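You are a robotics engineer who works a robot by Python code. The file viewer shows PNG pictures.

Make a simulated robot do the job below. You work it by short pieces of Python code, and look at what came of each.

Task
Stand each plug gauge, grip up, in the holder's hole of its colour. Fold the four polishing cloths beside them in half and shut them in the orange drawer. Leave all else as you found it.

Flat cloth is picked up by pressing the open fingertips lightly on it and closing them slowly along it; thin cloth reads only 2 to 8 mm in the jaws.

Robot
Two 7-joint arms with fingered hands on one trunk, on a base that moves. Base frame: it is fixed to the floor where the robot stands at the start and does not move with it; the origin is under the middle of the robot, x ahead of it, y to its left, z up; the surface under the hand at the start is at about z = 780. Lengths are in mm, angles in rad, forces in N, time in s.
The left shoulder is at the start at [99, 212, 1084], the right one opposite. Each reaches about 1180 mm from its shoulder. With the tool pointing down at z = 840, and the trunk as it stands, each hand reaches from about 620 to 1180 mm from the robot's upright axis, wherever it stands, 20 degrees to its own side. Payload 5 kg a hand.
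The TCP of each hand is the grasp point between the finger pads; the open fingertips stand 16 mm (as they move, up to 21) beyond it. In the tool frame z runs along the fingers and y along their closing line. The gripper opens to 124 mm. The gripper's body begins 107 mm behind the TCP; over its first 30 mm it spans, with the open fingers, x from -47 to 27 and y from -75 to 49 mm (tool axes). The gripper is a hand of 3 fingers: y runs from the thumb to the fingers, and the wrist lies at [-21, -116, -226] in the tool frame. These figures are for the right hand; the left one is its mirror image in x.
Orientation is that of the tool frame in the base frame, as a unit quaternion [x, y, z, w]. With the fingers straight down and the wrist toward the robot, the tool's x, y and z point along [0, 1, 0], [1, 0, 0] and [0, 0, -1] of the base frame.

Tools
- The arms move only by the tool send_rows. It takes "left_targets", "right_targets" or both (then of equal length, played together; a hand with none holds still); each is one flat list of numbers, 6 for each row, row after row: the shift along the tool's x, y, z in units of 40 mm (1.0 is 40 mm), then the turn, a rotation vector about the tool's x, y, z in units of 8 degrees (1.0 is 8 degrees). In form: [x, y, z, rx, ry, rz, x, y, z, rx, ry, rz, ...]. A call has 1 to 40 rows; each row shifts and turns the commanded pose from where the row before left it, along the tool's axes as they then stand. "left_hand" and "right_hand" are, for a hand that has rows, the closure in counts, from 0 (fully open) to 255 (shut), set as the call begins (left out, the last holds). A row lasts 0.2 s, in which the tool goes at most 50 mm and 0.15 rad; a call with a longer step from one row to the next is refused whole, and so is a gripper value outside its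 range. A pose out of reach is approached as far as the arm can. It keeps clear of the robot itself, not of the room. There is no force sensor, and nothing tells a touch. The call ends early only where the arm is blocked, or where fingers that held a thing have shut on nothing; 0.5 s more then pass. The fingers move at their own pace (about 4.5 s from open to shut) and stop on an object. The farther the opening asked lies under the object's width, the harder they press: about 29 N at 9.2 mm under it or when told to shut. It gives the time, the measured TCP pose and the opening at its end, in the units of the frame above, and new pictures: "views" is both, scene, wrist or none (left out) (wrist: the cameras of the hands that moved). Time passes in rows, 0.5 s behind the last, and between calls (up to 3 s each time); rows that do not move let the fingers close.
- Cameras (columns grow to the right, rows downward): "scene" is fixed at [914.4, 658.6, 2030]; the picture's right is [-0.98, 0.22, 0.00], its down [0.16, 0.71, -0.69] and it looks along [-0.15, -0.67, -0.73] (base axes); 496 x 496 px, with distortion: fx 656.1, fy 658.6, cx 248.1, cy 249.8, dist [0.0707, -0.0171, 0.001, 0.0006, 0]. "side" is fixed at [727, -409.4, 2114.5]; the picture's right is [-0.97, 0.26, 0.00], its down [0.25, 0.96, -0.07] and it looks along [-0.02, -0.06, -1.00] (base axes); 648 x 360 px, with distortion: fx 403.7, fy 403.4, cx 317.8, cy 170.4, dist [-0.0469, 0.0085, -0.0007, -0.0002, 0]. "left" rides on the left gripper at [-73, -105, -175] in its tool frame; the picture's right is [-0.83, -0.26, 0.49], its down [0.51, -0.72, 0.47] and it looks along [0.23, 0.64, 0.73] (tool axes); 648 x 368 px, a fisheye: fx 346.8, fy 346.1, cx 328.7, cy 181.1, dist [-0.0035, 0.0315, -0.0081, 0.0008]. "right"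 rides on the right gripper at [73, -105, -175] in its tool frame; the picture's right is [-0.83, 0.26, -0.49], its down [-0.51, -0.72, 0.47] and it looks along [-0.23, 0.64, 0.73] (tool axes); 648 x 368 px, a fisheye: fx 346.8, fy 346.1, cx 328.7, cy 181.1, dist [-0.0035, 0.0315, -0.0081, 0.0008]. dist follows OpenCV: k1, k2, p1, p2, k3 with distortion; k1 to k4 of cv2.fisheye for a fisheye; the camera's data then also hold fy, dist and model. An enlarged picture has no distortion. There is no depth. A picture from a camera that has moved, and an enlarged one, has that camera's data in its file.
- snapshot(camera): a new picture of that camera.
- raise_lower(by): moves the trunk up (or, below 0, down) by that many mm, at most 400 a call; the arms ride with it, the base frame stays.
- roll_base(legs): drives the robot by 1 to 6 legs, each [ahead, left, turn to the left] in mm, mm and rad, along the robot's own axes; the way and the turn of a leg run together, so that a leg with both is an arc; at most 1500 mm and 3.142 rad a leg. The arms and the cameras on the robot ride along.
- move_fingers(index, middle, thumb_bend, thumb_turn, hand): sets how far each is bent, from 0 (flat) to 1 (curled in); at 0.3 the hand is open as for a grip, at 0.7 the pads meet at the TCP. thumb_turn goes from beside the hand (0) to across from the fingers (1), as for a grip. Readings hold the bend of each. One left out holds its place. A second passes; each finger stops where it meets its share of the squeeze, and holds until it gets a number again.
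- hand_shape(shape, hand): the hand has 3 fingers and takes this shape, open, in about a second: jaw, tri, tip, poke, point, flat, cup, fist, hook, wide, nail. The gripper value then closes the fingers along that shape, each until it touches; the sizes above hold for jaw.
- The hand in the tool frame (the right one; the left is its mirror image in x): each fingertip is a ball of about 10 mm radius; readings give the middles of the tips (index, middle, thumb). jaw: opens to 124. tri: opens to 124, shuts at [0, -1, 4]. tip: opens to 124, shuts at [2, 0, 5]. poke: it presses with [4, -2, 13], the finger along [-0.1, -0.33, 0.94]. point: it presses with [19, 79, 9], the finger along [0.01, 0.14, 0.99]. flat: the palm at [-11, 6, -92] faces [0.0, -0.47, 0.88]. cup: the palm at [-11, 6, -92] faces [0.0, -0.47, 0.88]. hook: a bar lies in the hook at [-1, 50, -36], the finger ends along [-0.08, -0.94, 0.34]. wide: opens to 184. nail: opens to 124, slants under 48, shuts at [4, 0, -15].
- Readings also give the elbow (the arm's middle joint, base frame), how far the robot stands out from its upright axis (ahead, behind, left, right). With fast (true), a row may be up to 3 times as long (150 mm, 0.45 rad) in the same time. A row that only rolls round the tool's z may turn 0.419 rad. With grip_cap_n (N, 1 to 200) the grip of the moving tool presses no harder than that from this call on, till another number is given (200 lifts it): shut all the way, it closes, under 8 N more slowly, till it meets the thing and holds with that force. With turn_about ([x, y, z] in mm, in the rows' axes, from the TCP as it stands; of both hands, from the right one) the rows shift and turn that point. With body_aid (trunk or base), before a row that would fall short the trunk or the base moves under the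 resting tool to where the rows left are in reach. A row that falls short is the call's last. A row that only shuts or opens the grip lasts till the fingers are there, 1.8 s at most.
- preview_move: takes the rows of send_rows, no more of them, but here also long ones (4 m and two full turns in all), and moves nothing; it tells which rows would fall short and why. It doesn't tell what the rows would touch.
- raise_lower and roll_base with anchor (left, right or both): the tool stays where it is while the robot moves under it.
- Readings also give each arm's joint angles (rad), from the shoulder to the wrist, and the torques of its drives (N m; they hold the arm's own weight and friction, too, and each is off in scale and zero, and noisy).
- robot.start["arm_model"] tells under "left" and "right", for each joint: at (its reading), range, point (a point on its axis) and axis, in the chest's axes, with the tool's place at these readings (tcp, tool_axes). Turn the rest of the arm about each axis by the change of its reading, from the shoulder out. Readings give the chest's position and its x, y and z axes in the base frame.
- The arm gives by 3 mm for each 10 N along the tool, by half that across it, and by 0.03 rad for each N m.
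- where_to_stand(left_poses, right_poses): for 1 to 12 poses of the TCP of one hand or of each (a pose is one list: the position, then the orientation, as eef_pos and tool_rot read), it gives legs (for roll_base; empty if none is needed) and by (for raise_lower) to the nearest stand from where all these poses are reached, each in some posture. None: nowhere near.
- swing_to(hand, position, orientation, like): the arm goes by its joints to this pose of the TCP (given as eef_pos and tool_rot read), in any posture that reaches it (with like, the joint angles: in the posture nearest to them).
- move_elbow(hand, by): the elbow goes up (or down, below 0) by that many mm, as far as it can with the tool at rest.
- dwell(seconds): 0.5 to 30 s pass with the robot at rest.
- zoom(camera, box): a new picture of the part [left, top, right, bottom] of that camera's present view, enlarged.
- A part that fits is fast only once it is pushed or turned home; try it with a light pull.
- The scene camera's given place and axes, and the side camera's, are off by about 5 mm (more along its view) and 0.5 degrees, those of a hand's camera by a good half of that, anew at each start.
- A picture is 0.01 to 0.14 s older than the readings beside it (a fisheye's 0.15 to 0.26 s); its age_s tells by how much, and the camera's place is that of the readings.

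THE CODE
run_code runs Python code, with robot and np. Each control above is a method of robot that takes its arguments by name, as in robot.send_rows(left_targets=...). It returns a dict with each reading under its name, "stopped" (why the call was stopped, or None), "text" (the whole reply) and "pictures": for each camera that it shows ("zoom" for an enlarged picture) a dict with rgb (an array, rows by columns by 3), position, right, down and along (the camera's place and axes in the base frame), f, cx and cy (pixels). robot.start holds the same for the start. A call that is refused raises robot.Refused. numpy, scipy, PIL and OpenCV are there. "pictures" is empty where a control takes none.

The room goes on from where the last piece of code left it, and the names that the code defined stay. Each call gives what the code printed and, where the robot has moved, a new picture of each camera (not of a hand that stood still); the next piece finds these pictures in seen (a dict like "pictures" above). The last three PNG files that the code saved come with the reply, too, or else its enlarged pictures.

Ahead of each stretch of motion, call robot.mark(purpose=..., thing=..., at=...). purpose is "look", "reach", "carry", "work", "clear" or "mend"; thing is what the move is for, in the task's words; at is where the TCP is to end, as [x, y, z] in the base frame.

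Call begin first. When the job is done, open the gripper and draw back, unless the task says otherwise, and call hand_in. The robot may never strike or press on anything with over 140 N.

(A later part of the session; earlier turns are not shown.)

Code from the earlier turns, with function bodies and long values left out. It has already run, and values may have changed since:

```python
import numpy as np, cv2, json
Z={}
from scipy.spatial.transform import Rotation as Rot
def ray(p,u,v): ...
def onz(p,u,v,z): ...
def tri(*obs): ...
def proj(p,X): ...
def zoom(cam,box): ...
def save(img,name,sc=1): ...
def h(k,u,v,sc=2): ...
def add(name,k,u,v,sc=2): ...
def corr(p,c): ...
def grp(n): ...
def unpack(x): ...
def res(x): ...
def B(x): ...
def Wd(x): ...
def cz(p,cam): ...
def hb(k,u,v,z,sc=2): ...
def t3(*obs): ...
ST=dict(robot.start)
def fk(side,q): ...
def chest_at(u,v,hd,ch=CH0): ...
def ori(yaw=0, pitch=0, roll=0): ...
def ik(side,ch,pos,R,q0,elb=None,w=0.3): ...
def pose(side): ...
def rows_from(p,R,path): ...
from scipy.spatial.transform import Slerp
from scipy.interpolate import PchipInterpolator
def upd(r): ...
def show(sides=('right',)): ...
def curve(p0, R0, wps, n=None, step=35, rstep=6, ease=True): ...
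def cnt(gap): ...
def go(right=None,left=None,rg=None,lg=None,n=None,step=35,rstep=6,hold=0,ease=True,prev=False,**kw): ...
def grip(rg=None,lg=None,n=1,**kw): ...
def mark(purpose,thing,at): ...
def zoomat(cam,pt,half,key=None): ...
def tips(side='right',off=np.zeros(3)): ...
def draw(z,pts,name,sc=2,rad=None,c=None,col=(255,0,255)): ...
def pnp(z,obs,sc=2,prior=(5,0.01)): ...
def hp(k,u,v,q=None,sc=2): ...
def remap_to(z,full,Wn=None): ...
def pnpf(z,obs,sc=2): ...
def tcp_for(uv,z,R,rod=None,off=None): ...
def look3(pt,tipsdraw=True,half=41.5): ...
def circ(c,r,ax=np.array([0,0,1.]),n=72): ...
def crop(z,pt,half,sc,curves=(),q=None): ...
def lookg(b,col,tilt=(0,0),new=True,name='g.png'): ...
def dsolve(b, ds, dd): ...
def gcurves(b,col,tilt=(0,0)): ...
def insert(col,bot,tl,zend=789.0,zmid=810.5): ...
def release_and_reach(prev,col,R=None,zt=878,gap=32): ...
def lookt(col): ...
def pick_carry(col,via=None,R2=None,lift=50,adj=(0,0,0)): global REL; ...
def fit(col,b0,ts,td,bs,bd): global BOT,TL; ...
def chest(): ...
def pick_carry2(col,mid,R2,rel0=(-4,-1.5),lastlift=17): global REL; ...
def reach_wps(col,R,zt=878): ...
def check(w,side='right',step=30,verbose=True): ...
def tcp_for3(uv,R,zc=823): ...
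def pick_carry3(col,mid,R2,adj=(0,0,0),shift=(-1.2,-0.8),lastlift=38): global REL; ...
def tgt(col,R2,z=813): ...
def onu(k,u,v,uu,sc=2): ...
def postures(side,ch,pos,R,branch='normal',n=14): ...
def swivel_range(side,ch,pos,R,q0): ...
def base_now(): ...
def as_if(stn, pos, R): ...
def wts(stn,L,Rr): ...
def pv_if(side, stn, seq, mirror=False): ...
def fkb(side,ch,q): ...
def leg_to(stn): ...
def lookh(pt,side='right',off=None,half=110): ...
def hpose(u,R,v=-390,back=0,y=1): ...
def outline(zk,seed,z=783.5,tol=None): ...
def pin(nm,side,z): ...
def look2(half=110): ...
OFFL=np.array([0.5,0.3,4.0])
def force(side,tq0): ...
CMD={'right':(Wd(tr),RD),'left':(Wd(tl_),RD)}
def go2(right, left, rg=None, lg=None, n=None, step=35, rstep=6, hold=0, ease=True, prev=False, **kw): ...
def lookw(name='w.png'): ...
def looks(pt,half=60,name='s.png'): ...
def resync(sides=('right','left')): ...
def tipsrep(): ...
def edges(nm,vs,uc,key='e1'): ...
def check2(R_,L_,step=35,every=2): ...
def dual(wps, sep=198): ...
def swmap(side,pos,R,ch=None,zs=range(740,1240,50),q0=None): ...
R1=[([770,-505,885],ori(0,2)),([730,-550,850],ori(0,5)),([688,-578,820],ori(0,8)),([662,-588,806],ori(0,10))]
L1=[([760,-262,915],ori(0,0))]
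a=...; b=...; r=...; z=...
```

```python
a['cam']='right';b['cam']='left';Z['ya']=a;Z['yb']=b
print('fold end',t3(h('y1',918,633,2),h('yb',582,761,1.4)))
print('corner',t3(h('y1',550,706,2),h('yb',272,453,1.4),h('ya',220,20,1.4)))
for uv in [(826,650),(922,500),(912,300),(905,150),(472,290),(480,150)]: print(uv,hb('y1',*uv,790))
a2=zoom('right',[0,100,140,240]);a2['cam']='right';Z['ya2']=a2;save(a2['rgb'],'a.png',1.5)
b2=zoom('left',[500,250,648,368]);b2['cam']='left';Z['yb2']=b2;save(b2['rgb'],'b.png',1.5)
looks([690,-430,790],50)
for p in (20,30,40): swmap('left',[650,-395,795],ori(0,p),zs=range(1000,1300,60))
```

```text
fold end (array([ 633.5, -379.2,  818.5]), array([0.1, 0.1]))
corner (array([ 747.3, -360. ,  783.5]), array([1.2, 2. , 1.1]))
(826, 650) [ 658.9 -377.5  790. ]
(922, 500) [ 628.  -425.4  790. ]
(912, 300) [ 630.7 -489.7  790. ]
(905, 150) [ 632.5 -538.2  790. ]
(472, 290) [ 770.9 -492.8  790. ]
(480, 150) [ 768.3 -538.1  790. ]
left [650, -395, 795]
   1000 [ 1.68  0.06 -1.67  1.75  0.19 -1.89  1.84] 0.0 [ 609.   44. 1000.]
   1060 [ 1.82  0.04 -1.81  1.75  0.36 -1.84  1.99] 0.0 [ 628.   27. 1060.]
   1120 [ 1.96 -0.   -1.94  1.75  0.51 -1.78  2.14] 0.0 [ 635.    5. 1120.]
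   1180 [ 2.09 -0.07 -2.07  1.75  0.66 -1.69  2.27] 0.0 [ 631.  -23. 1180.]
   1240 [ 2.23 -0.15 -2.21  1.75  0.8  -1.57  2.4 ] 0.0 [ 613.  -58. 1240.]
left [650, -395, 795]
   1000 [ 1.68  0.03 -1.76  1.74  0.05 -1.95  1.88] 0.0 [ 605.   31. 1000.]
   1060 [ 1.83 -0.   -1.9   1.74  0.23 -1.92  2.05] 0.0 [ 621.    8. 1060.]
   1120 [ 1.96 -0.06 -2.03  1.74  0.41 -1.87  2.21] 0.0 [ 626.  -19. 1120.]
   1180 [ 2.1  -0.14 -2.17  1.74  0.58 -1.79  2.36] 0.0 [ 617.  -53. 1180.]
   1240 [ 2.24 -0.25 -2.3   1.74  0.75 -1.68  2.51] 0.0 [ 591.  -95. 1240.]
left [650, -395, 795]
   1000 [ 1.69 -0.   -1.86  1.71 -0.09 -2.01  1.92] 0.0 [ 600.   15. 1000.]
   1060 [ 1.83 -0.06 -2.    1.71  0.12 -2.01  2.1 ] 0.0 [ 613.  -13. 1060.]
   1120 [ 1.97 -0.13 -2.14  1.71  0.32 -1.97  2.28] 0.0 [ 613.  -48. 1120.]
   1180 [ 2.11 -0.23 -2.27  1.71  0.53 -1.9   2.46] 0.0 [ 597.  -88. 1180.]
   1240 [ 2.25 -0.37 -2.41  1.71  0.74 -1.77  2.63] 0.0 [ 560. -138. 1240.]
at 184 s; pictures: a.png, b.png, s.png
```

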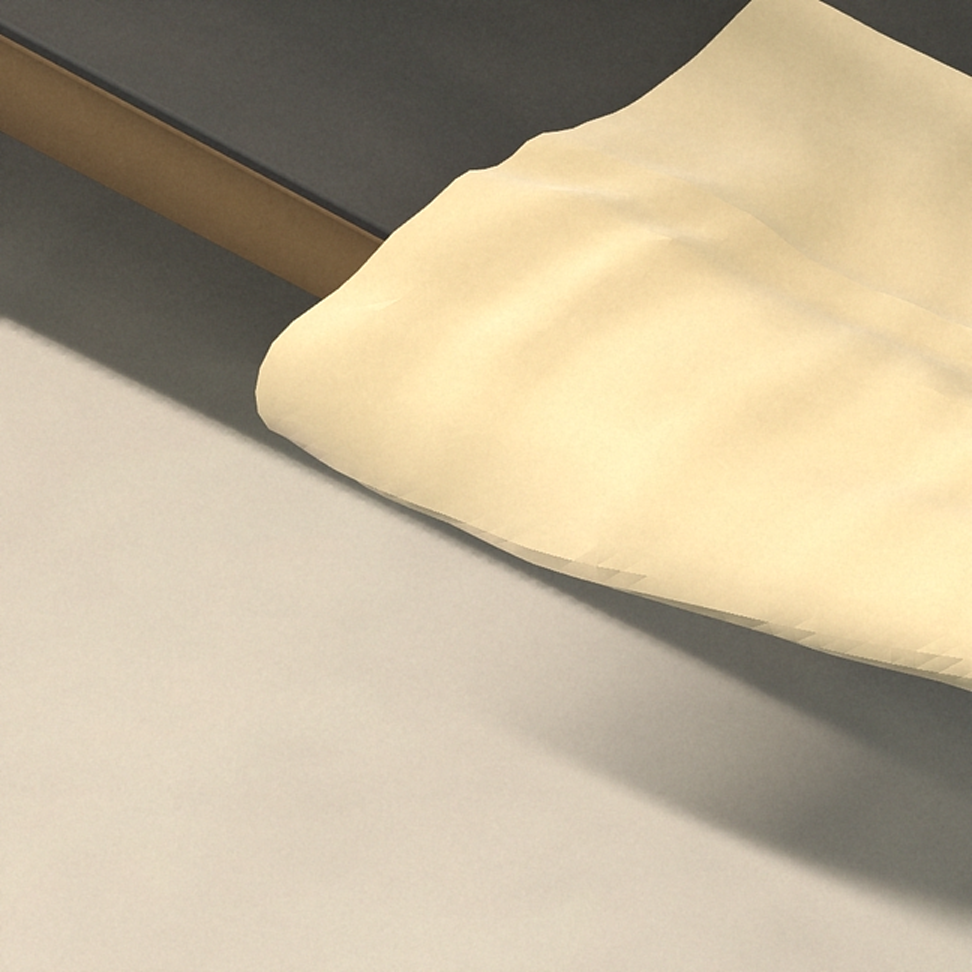

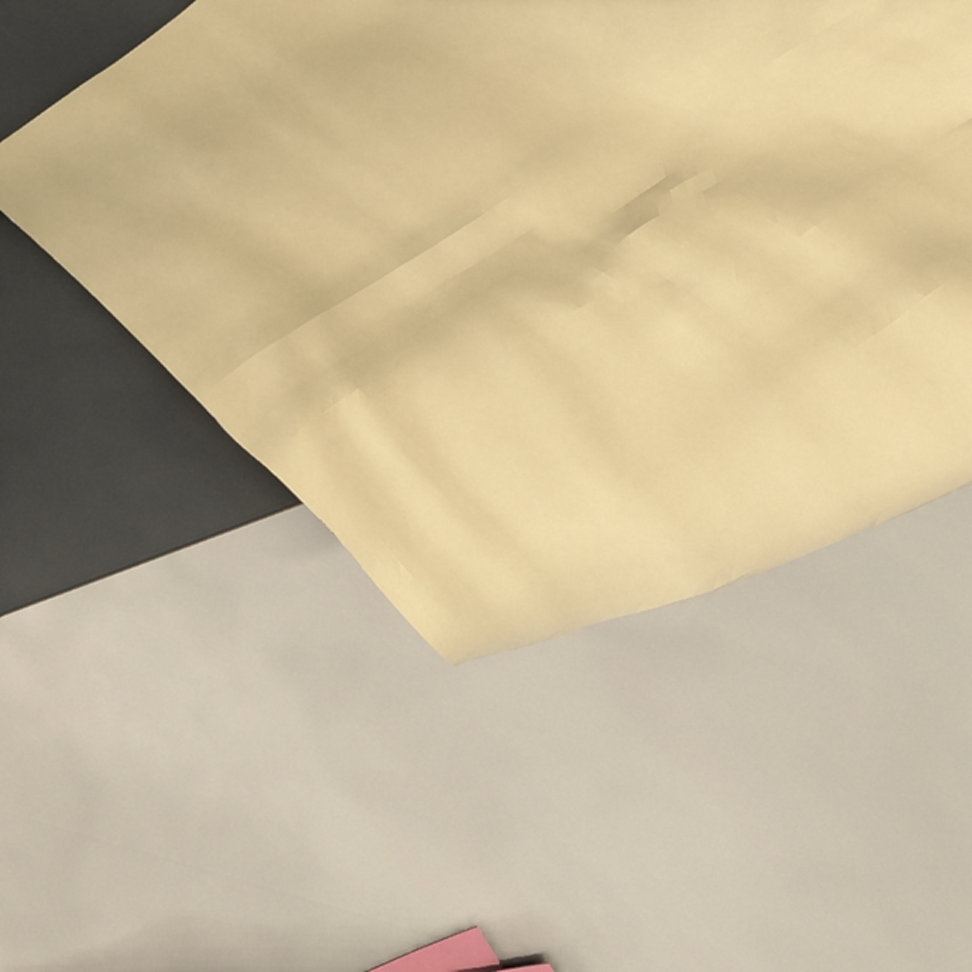

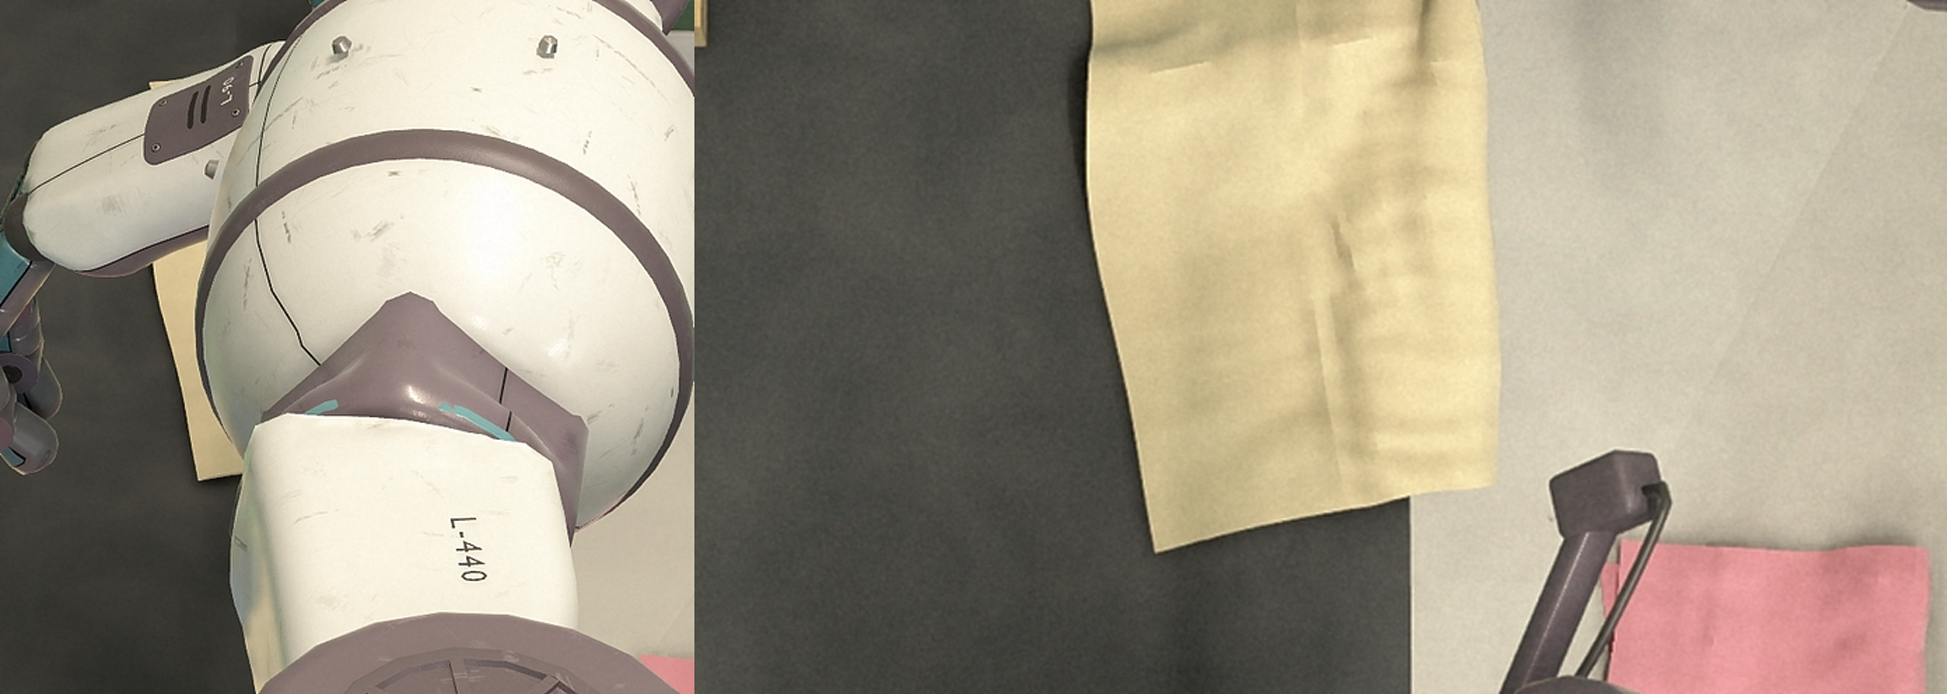

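```python
qs=cz(Z['y1'],'side')
E=np.array([(550,706),(650,680),(740,664),(826,646),(880,637),(918,633)],float)
for uv in [(752,2),(650,92),(545,133),(500,165),(470,172),(420,210),(385,240),(340,285),(300,315),(268,350),(256,390),(262,420),(275,432),(360,483)]:
    best=None
    for z in np.arange(760,850,0.5):
        p=hb('ya2',*uv,z,1.5);px=(proj(qs,Wd(p))[0]+0.5)*2-0.5
        d=px[1]-np.interp(px[0],E[:,0],E[:,1])
        if best is None or abs(d)<best[0]: best=(abs(d),p,px)
    print(uv,best[1],best[2].round())
# the fold's apex along its length: right camera silhouette against the overhead outline
E2=np.array([(918,633),(922,500),(912,300),(905,150),(885,50)],float)
for uv in [(360,483),(540,562),(760,625),(968,688)]:
    best=None
    for z in np.arange(760,850,0.5):
        p=hb('ya2',*uv,z,1.5);px=(proj(qs,Wd(p))[0]+0.5)*2-0.5
        d=px[0]-np.interp(px[1],E2[::-1,1],E2[::-1,0])
        if best is None or abs(d)<best[0]: best=(abs(d),p,px)
    print('apex',uv,best[1],best[2].round())
```

```text
(752, 2) [ 735.6 -363.1  784. ] [583. 697.]
(650, 92) [ 703.8 -370.5  782.5] [683. 675.]
(545, 133) [ 679.8 -374.4  788. ] [760. 660.]
(500, 165) [ 669.9 -376.6  788.5] [791. 653.]
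(470, 172) [ 664.5 -377.4  790.5] [809. 650.]
(420, 210) [ 655.1 -379.3  790. ] [838. 644.]
(385, 240) [ 648.9 -380.4  789. ] [857. 641.]
(340, 285) [ 641. -382.  787.] [881. 637.]
(300, 315) [ 635.1 -382.7  786. ] [899. 635.]
(268, 350) [ 630.  -383.6  784. ] [915. 633.]
(256, 390) [ 627.  -384.4  779.5] [922. 633.]
(262, 420) [ 626.4 -384.8  774.5] [922. 633.]
(275, 432) [ 627.  -385.4  772. ] [919. 633.]
(360, 483) [ 631.9 -389.4  760. ] [899. 625.]
apex (360, 483) [ 626.6 -395.8  770.5] [919. 601.]
apex (540, 562) [ 626.1 -419.3  773.5] [921. 527.]
apex (760, 625) [ 627.7 -447.3  781.5] [919. 437.]
apex (968, 688) [ 629.7 -474.5  787.5] [914. 349.]
at 184 s; pictures: none, as the robot has not moved
```

```python
def tl(u,z,v=-404): return np.array([u,v,z])-OFFL
L1=[([690,-345,885],ori(0,16)),(tl(642,835,-398),ori(0,33)),(tl(641,797),ori(0,40)),(tl(652,785),ori(0,40)),(tl(673,786),ori(0,40))]
R1=[([662,-588,806],ori(0,10))]
mark('mend','yellow polishing cloth',tl(673,786))
if check2(R1,L1,step=22,every=3):
    r=go2(R1,L1,step=22)
    print(r['stopped']);tipsrep();show(['left'])
    print([B(x) for x in tips('left',off=Wd(OFFL))])
    a2=zoom('right',[0,60,180,240]);a2['cam']='right';Z['ya2']=a2
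    b=zoom('left',[208,110,448,350]);save(np.hstack([b['rgb'],a2['rgb']]),'w.png',1.4)
    looks([660,-420,790],45)
```

```text
16 every row is in reach
r 0 [ 662. -588.  806.] [ 1.08  1.22 -0.76  1.89  0.91 -0.73  0.44] 0.0 [  78. -701. 1052.] [ 509. -609. 1008.]
l 0 [ 755. -268.  914.] [ 2.11  0.4  -1.72  1.86  0.89 -1.56  1.78] 0.0 [ 668.  191. 1201.] [ 635. -247. 1138.]
l 3 [ 725. -304.  905.] [ 2.1   0.3  -1.76  1.88  0.78 -1.64  1.9 ] 0.0 [ 669.  144. 1195.] [ 581. -283. 1113.]
l 6 [ 687. -348.  883.] [ 2.08  0.15 -1.84  1.88  0.63 -1.76  2.04] 0.0 [ 660.   74. 1180.] [ 510. -327. 1065.]
l 9 [ 646. -391.  846.] [ 2.02 -0.03 -1.97  1.81  0.46 -1.91  2.17] 0.0 [ 634.   -9. 1150.] [ 436. -370.  987.]
l 12 [ 641. -404.  790.] [ 1.95 -0.15 -2.13  1.69  0.31 -1.98  2.27] 0.0 [ 607.  -55. 1109.] [ 408. -383.  888.]
l 15 [ 673. -404.  782.] [ 1.95 -0.13 -2.14  1.64  0.3  -1.91  2.26] 0.0 [ 612.  -46. 1110.] [ 439. -383.  880.]
right meas-cmd [ 1.1  0.4 -0.6]
left meas-cmd [-0.2  0.1 -0.2]
None
   right z 805.4 gap 4.5 [(2.8, 4.1), (21.3, 3.4), (2.6, -1.7)]
   left z 781.8 gap 69.2 [(44.8, 5.5), (44.7, 5.0), (-46.4, 3.4)]
left bench [ 672.3 -404.2  781.8] ypr [ 0.   0.1 39.8] gap 69.2 elbow [ 607.   -2. 1030.] q [1.768, -0.033, -1.943, 1.642, 0.028, -1.951, 2.019] tips [[-9.1, 44.8, 5.5], [15.7, 44.7, 5.0], [-0.1, -46.4, 3.4]]
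t 187.8 base [49.5, -34.2, -0.528] chest [103.7, -64.5, 1207.5]
[array([ 710.8, -413. ,  810.2]), array([ 710.4, -388.2,  810.6]), array([ 639.3, -403.9,  753.5])]
at 188 s; pictures: scene, left, side, w.png, s.png
```

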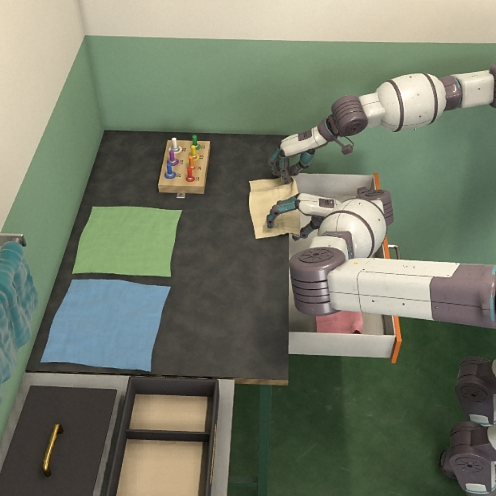

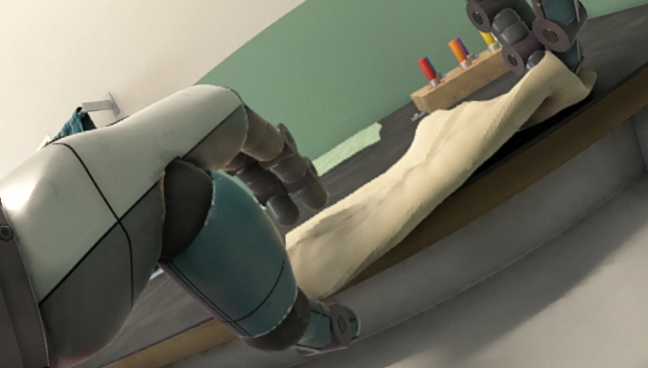

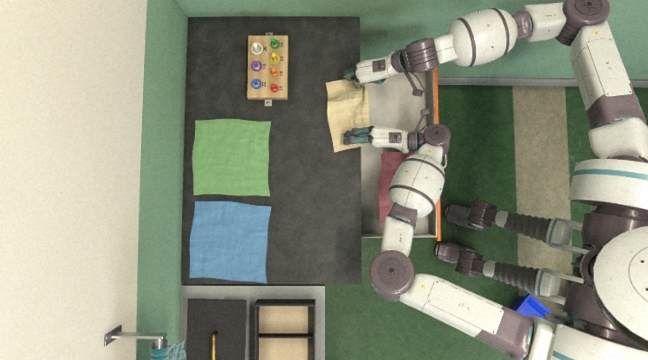

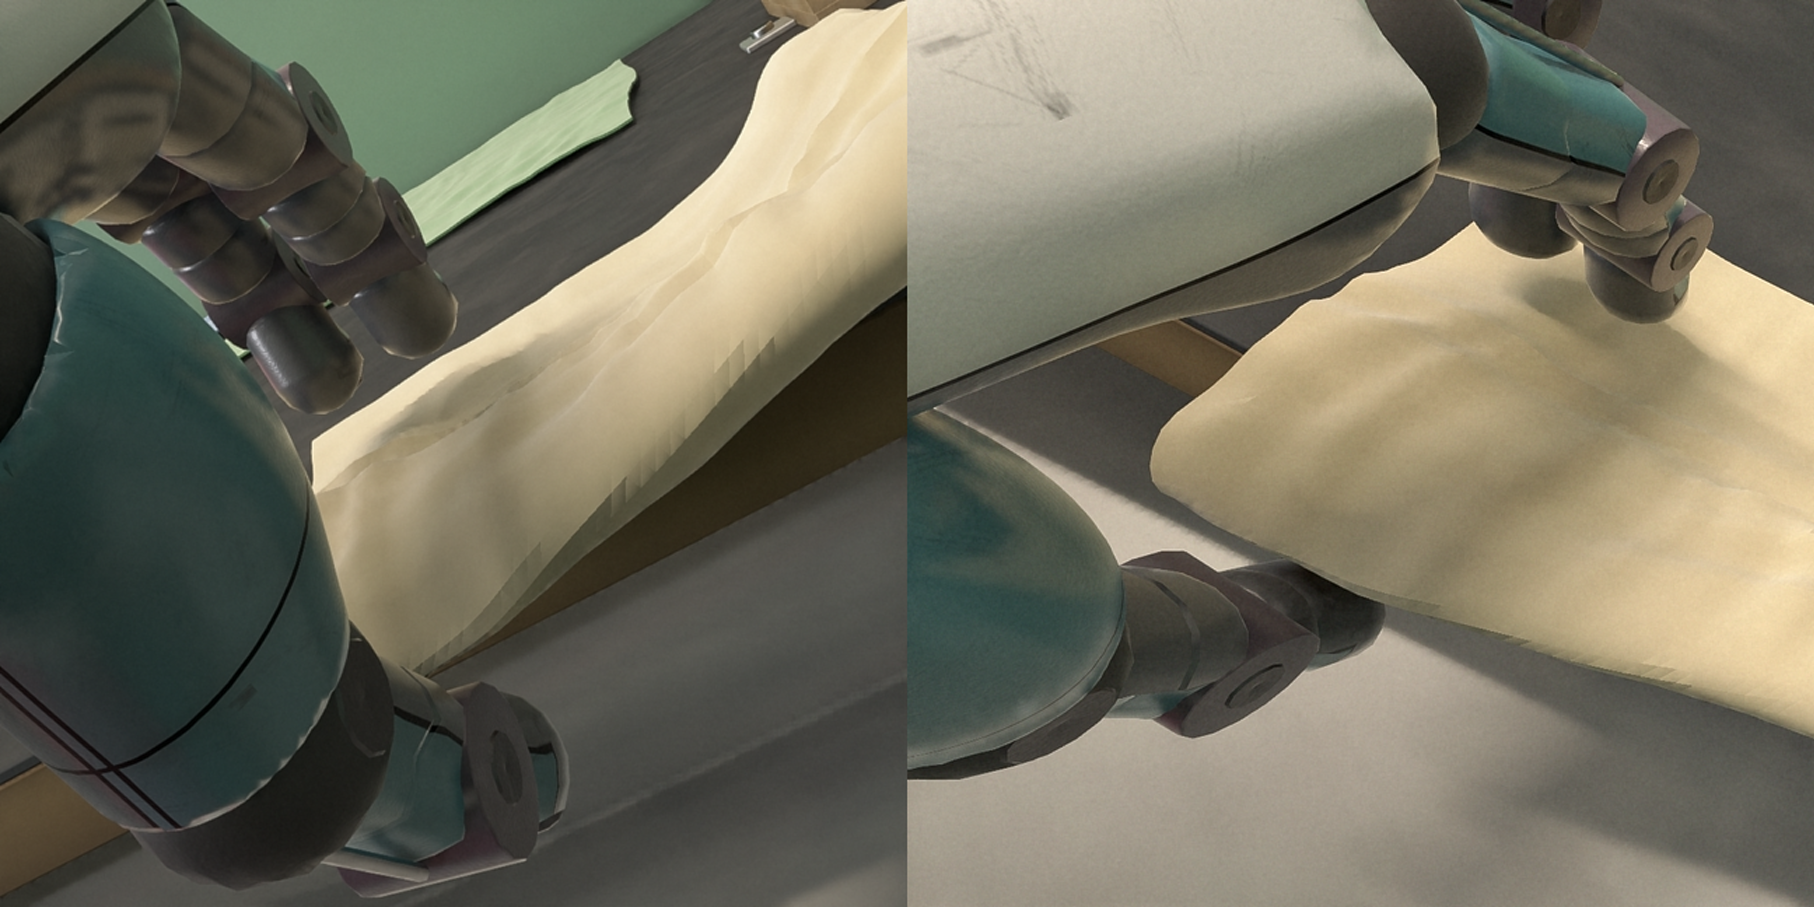

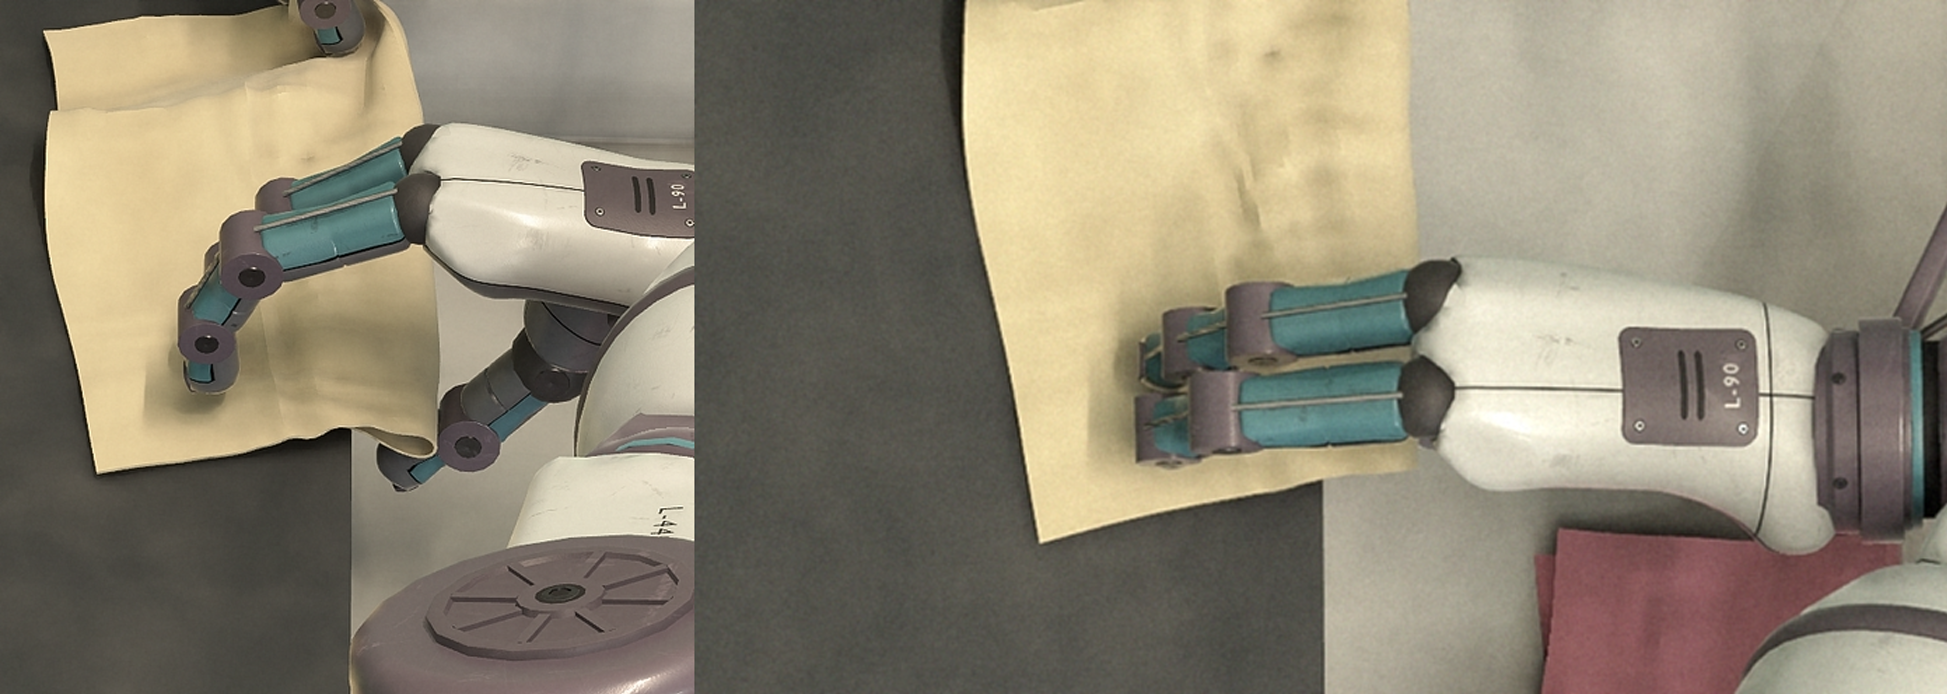

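```python
r=go2(R1,[(tl(652,795),ori(0,39))],lg=255,n=9,hold=7,ease=False)
print(r['stopped']);tipsrep();show(['left'])
print([B(x) for x in tips('left',off=Wd(OFFL))])
a2=zoom('right',[0,60,180,240]);a2['cam']='right';Z['ya2']=a2
b=zoom('left',[208,110,448,350]);save(np.hstack([b['rgb'],a2['rgb']]),'w.png',1.4)
looks([660,-420,790],45)
```

```text
right meas-cmd [ 0.9  0.3 -0.4]
left meas-cmd [-0.1  0.2  1.3]
None
   right z 805.6 gap 4.5 [(2.8, 4.1), (21.3, 3.4), (2.6, -1.7)]
   left z 792.3 gap 0.0 [(4.3, 5.4), (3.1, 4.1), (-13.3, 3.6)]
left bench [ 651.4 -404.1  792.3] ypr [-0.1 -0.  39. ] gap 0.0 elbow [ 603.    4. 1012.] q [1.724, -0.024, -1.883, 1.688, -0.028, -1.993, 1.957] tips [[-9.4, 4.3, 5.4], [14.6, 3.1, 4.1], [0.1, -13.3, 3.6]]
t 191.1 base [49.5, -34.2, -0.526] chest [103.6, -64.4, 1207.2]
[array([ 658.6, -413.2,  794.8]), array([ 656.9, -389.2,  795.1]), array([ 643.8, -403.7,  785.1])]
at 191 s; pictures: scene, left, side, w.png, s.png
```

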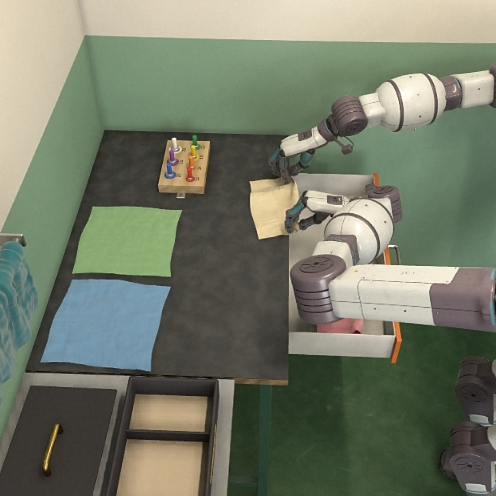

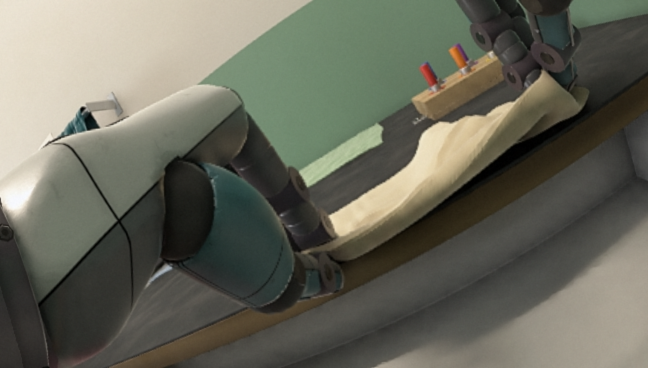

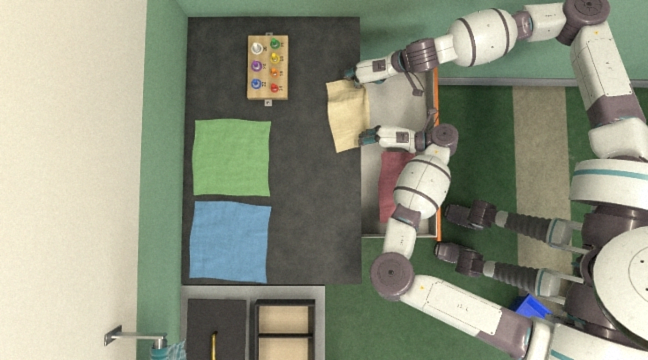

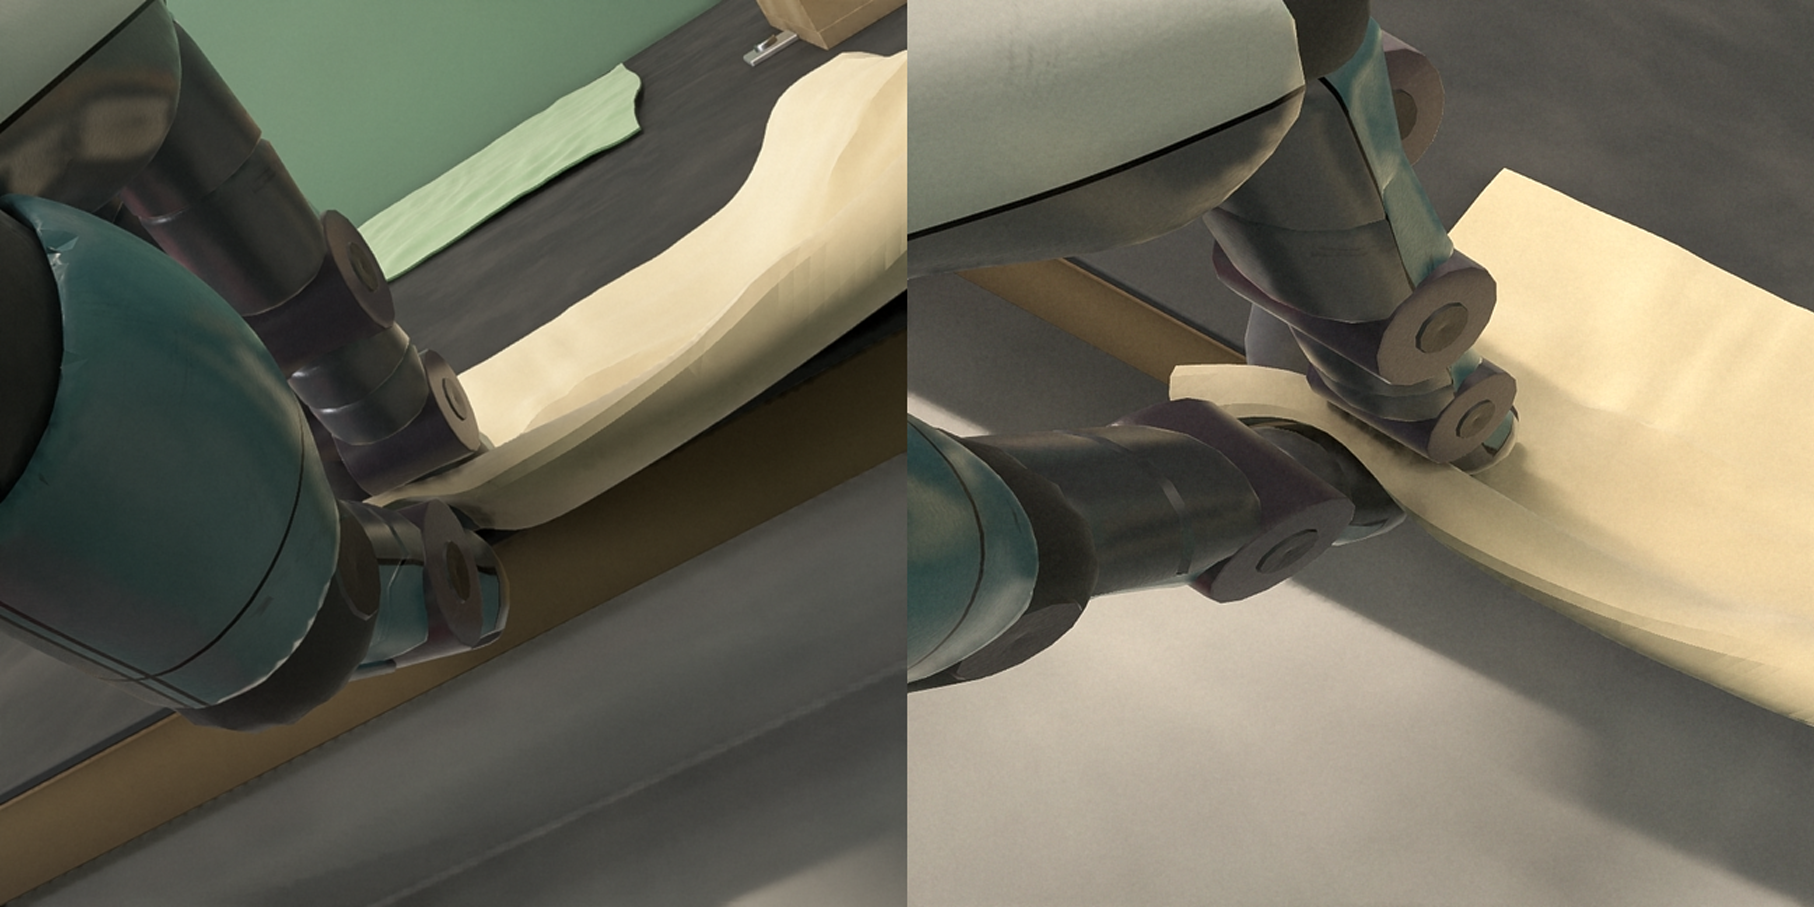

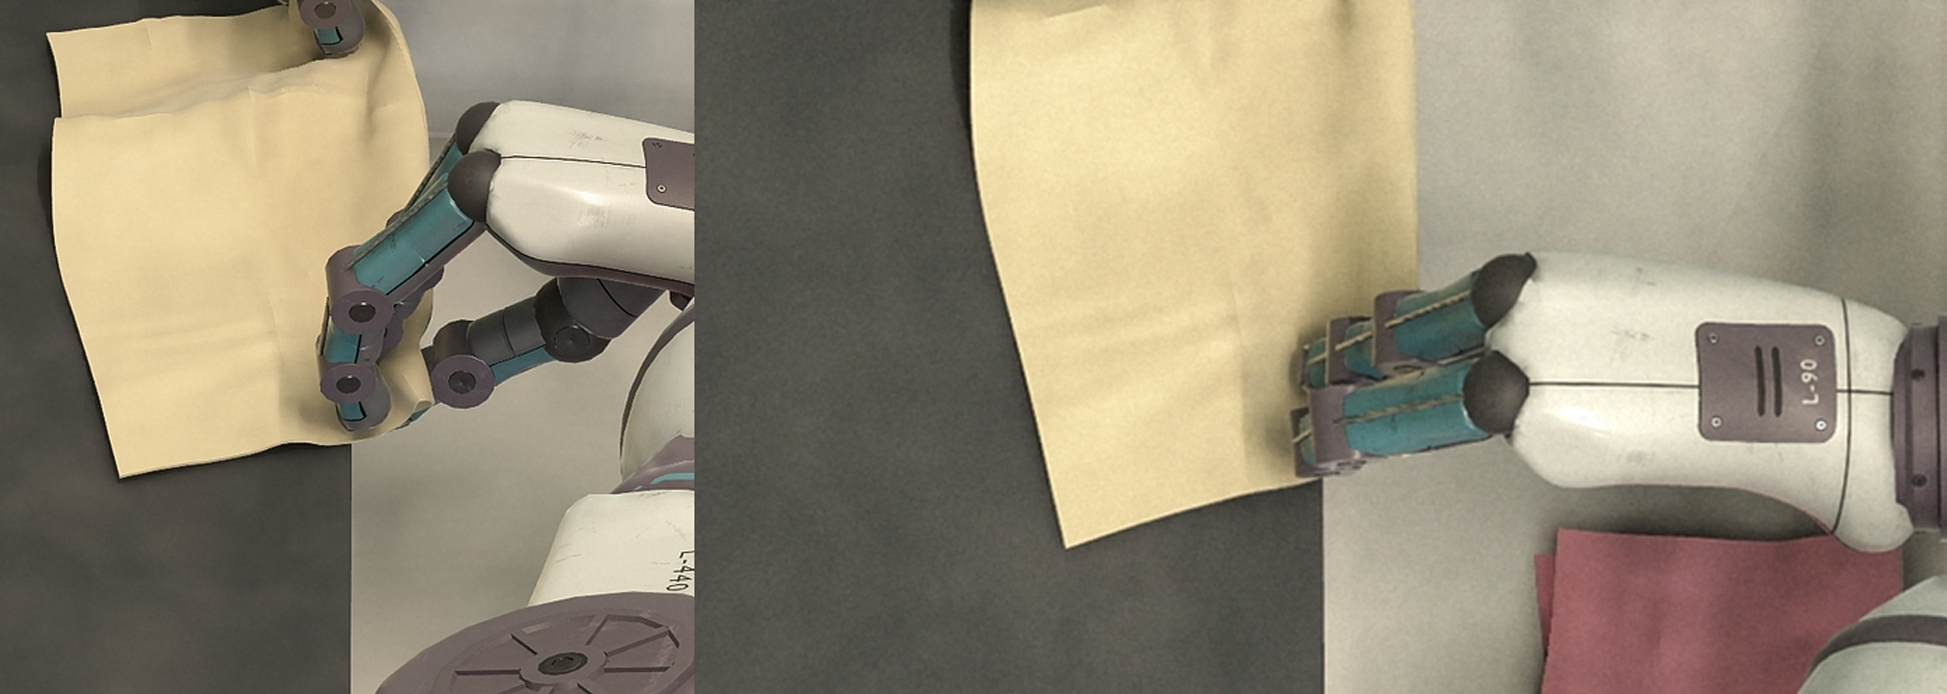

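```python
R1=[([660,-590,825],ori(0,6)),([640,-597,875],ori(0,0)),([590,-607,885],ori(0,-3))]
L1=[([651,-402,815],ori(0,20)),([637,-406,873],ori(0,1)),([589,-416,885],ori(0,-3))]
R2,L2=dual([(520,-522,830,-5),(452,-522,800,-6),(487,-522,780,-6),(522,-522,748,-7),(546,-522,712,-8),(556,-522,693,-8)],191)
check2(R1+R2,L1+L2,step=30,every=2)
```

```text
24 every row is in reach
r 0 [ 661. -589.  815.] [ 1.12  1.22 -0.78  1.89  0.96 -0.77  0.42] 0.0 [  83. -703. 1056.] [ 515. -610. 1022.]
r 2 [ 655. -593.  848.] [ 1.2   1.23 -0.78  1.9   1.06 -0.91  0.37] 0.0 [  92. -706. 1068.] [ 525. -614. 1066.]
r 4 [ 626. -600.  880.] [ 1.24  1.27 -0.76  1.93  1.16 -1.03  0.33] 0.0 [  80. -712. 1091.] [ 514. -622. 1108.]
r 6 [ 571. -611.  878.] [ 1.19  1.4  -0.77  2.    1.23 -0.98  0.33] 0.0 [  35. -717. 1131.] [ 469. -632. 1110.]
r 8 [ 527. -617.  835.] [ 1.1   1.5  -0.82  2.04  1.22 -0.84  0.35] 0.0 [   4. -717. 1159.] [ 431. -639. 1069.]
r 10 [ 466. -618.  810.] [ 1.03  1.64 -0.9   2.11  1.19 -0.68  0.39] 0.0 [ -32. -711. 1211.] [ 373. -639. 1046.]
r 12 [ 478. -617.  785.] [ 1.03  1.57 -0.92  2.07  1.15 -0.7   0.4 ] 0.0 [ -18. -714. 1184.] [ 387. -639. 1021.]
r 14 [ 522. -617.  748.] [ 1.06  1.42 -0.91  1.96  1.11 -0.78  0.36] 0.0 [  20. -715. 1123.] [ 434. -639.  986.]
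r 16 [ 545. -618.  714.] [ 1.07  1.33 -0.93  1.88  1.08 -0.8   0.34] 0.0 [  45. -710. 1086.] [ 462. -639.  953.]
r 18 [ 556. -618.  693.] [ 1.07  1.29 -0.94  1.83  1.06 -0.8   0.32] 0.0 [  57. -706. 1069.] [ 473. -639.  932.]
l 0 [ 651. -404.  792.] [ 1.72 -0.02 -1.87  1.69 -0.01 -1.98  1.95] 0.0 [ 603.    7. 1012.] [ 423. -383.  901.]
l 2 [ 651. -403.  797.] [ 1.72  0.01 -1.8   1.72  0.07 -1.95  1.92] 0.0 [ 608.   18. 1014.] [ 435. -381.  929.]
l 4 [ 651. -402.  810.] [ 1.72  0.04 -1.7   1.74  0.2  -1.91  1.87] 0.0 [ 614.   31. 1017.] [ 457. -381.  972.]
l 6 [ 648. -403.  839.] [ 1.73  0.07 -1.56  1.76  0.38 -1.89  1.79] 0.0 [ 620.   41. 1025.] [ 488. -382. 1036.]
l 8 [ 636. -406.  874.] [ 1.73  0.06 -1.42  1.74  0.57 -1.91  1.72] 0.0 [ 622.   40. 1031.] [ 517. -385. 1098.]
l 10 [ 581. -417.  884.] [ 1.71  0.01 -1.39  1.78  0.62 -1.99  1.76] 0.0 [ 611.   16. 1022.] [ 478. -396. 1115.]
l 12 [ 538. -425.  845.] [ 1.66 -0.03 -1.45  1.79  0.61 -1.98  1.83] 0.0 [ 596.    3. 1000.] [ 440. -404. 1079.]
l 14 [ 482. -427.  816.] [ 1.66 -0.06 -1.54  1.83  0.64 -1.99  1.96] 0.0 [586. -13. 994.] [ 388. -405. 1051.]
l 16 [ 462. -426.  792.] [ 1.65 -0.07 -1.6   1.82  0.65 -1.96  2.02] 0.0 [583. -18. 992.] [ 371. -405. 1029.]
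l 18 [ 512. -426.  759.] [ 1.65 -0.02 -1.61  1.75  0.64 -1.84  1.95] 0.0 [591.   5. 989.] [ 423. -405.  997.]
l 20 [ 538. -426.  726.] [ 1.63 -0.   -1.62  1.68  0.62 -1.76  1.91] 0.0 [591.  16. 980.] [ 453. -405.  965.]
l 22 [ 552. -426.  701.] [ 1.62  0.01 -1.64  1.63  0.61 -1.7   1.89] 0.0 [589.  20. 973.] [ 469. -405.  940.]
l 23 [ 556. -426.  693.] [ 1.61  0.01 -1.65  1.61  0.6  -1.69  1.89] 0.0 [588.  21. 971.] [ 473. -405.  932.]
at 191 s; pictures: scene, side
```

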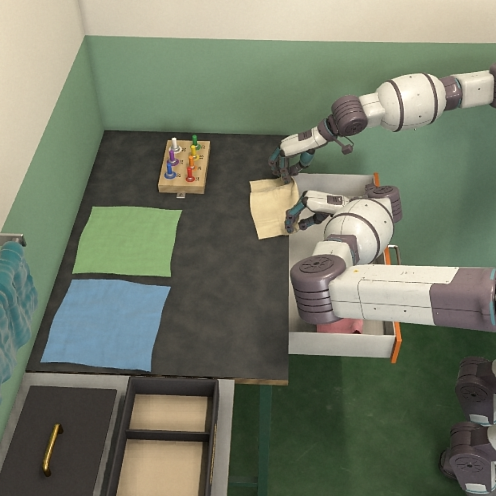

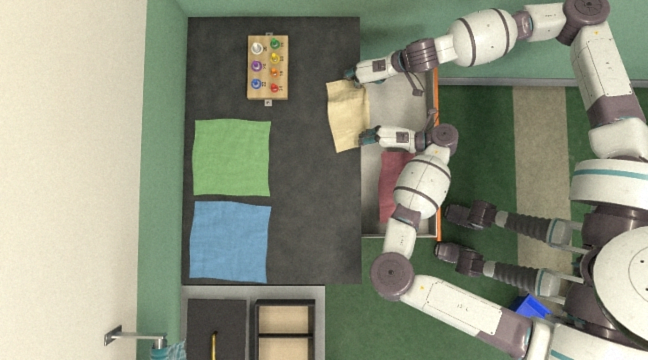

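```python
def curve2(W_,n=None,step=30,rstep=6,ease=True):
    Ps={s:[CMD[s][0]]+[Wd(w[0]) for w in W_[s]] for s in W_};Rs={s:[CMD[s][1]]+[w[1] for w in W_[s]] for s in W_}
    K=len(W_['right']);d=[max([np.linalg.norm(Ps[s][i+1]-Ps[s][i])/step for s in W_]+[np.degrees(Rot.from_matrix(Rs[s][i].T@Rs[s][i+1]).magnitude())/rstep for s in W_]+[1e-3]) for i in range(K)]
    sg=np.concatenate([[0],np.cumsum(d)]);L=sg[-1];n=n or max(1,int(np.ceil(L*(1.25 if ease else 1))));t=np.arange(1,n+1)/n
    if ease and n>2:
        tt=np.linspace(0,1,401);vv=np.minimum(1,np.minimum(tt,1-tt)/0.25*0.75+0.25);cc=np.concatenate([[0],np.cumsum((vv[1:]+vv[:-1]))]);t=np.interp(t,tt,cc/cc[-1])
    out={}
    for s in W_:
        f=PchipInterpolator(sg,np.array([B(x) for x in Ps[s]]));sl=Slerp(sg,Rot.from_matrix(np.array(Rs[s])))
        out[s]=[(Wd(f(x)),sl(x).as_matrix()) for x in np.clip(t*L,0,L)]
    return out
def go3(right,left,rg=None,lg=None,n=None,step=30,rstep=6,hold=0,ease=True,prev=False,every=3,**kw):
    P=curve2({'right':right,'left':left},n,step,rstep,ease);a={}
    for s in P: P[s]+=[P[s][-1]]*hold;a[s+'_targets']=rows_from(*CMD[s],P[s])
    if prev:
        r=robot.preview_move(**a);print(len(P['right']),r['text'].split('\n')[0][:400]);np.set_printoptions(precision=2)
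        for s in P:
            q=np.array(ST[s+'_joint angles'])
            for i,(pp_,RR) in enumerate(P[s]):
                q,e,pts=ik(s,chest(),pp_,RR,q)
                if every and (i%every==0 or i==len(P[s])-1): print(s[0],i,B(pp_).round(),q,round(e,1),pts[3].round())
        np.set_printoptions(precision=1);return 'every row is in reach' in r['text']
    if rg is not None: a['right_hand']=rg
    if lg is not None: a['left_hand']=lg
    r=upd(robot.send_rows(**a,**kw));CMD.update({s:P[s][-1] for s in P})
    for s in P: print(s,'meas-cmd',B(pose(s)[0]-CMD[s][0]))
    if 'short' in r['text']: print([l for l in r['text'].split('\n') if 'short' in l])
    return r
def dual(wps,sep=198):
    return [([w[0],w[1]-sep/2,w[2]],ori(0,w[3])) for w in wps],[([w[0],w[1]+sep/2,w[2]],ori(0,w[3],w[4] if len(w)>4 else 0)) for w in wps]
R1=[([660,-590,822],ori(0,6)),([640,-597,852],ori(0,1))]
L1=[([650,-402,815],ori(0,20,-4)),([637,-406,850],ori(0,4,-8))]
R2,L2=dual([(585,-512,850,-2,-10),(520,-521,825,-5,-10),(455,-522,803,-6,-10)],191)
mark('carry','yellow polishing cloth',[556,-618,693])
if go3(R1+R2,L1+L2,step=24,prev=True):
    r=go3(R1+R2,L1+L2,step=24)
    print(r['stopped']);tipsrep();show(['right','left'])
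    lookw();looks([470,-520,740],70)
```

```text
18 every row is in reach
r 0 [ 662. -588.  807.] [ 1.1   1.22 -0.78  1.89  0.92 -0.73  0.44] 0.0 [  79. -702. 1053.]
r 3 [ 661. -589.  816.] [ 1.13  1.22 -0.79  1.89  0.97 -0.79  0.41] 0.0 [  86. -703. 1056.]
r 6 [ 649. -594.  846.] [ 1.2   1.23 -0.78  1.9   1.07 -0.93  0.36] 0.0 [  90. -707. 1070.]
r 9 [ 592. -606.  850.] [ 1.17  1.35 -0.78  1.97  1.16 -0.93  0.35] 0.0 [  50. -715. 1109.]
r 12 [ 527. -616.  828.] [ 1.09  1.49 -0.82  2.04  1.2  -0.83  0.35] 0.0 [   5. -717. 1156.]
r 15 [ 473. -617.  809.] [ 1.03  1.61 -0.88  2.1   1.19 -0.7   0.39] 0.0 [ -27. -712. 1202.]
r 17 [ 455. -618.  803.] [ 1.01  1.65 -0.91  2.12  1.18 -0.65  0.4 ] 0.0 [ -36. -710. 1218.]
l 0 [ 651. -404.  793.] [ 1.72 -0.01 -1.86  1.7  -0.01 -1.98  1.95] 0.0 [ 604.    8. 1012.]
l 3 [ 651. -402.  806.] [ 1.72  0.05 -1.73  1.76  0.14 -1.9   1.92] 0.0 [ 613.   35. 1013.]
l 6 [ 643. -404.  844.] [ 1.71  0.11 -1.52  1.81  0.39 -1.82  1.84] 0.0 [ 622.   64. 1016.]
l 9 [ 592. -415.  850.] [ 1.66  0.1  -1.44  1.86  0.51 -1.82  1.86] 0.0 [614.  61. 998.]
l 12 [ 528. -425.  828.] [ 1.6   0.05 -1.46  1.89  0.51 -1.86  1.92] 0.0 [595.  40. 973.]
l 15 [ 473. -426.  809.] [ 1.55  0.01 -1.5   1.93  0.49 -1.91  1.99] 0.0 [577.  23. 952.]
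l 17 [ 455. -426.  803.] [ 1.54 -0.01 -1.52  1.94  0.48 -1.93  2.01] 0.0 [570.  18. 945.]
right meas-cmd [ 0.8 -0.2  0.5]
left meas-cmd [-0.9 -0.2  0.6]
None
   right z 803.5 gap 4.4 [(2.8, 4.1), (21.3, 3.4), (2.6, -1.7)]
   left z 803.6 gap 0.0 [(3.9, 4.5), (2.2, 3.6), (-13.3, 3.6)]
right bench [ 455.8 -617.7  803.5] ypr [ 0.1 -0.1 -5.9] gap 4.4 elbow [ -35. -710. 1218.] q [0.988, 1.653, -0.892, 2.121, 1.178, -0.651, 0.405] tips [[8.9, 2.8, 4.1], [-16.2, 21.3, 3.4], [-9.3, 2.6, -1.7]]
left bench [ 454.1 -426.7  803.6] ypr [-0.  -9.8 -5.9] gap 0.0 elbow [571.  16. 947.] q [1.541, -0.012, -1.524, 1.937, 0.48, -1.925, 2.018] tips [[-8.8, 3.9, 4.5], [13.6, 2.2, 3.6], [0.1, -13.3, 3.6]]
t 195.0 base [49.5, -34.2, -0.528] chest [103.5, -64.2, 1208.0]
at 196 s; pictures: scene, right, left, side, w.png, s.png
```

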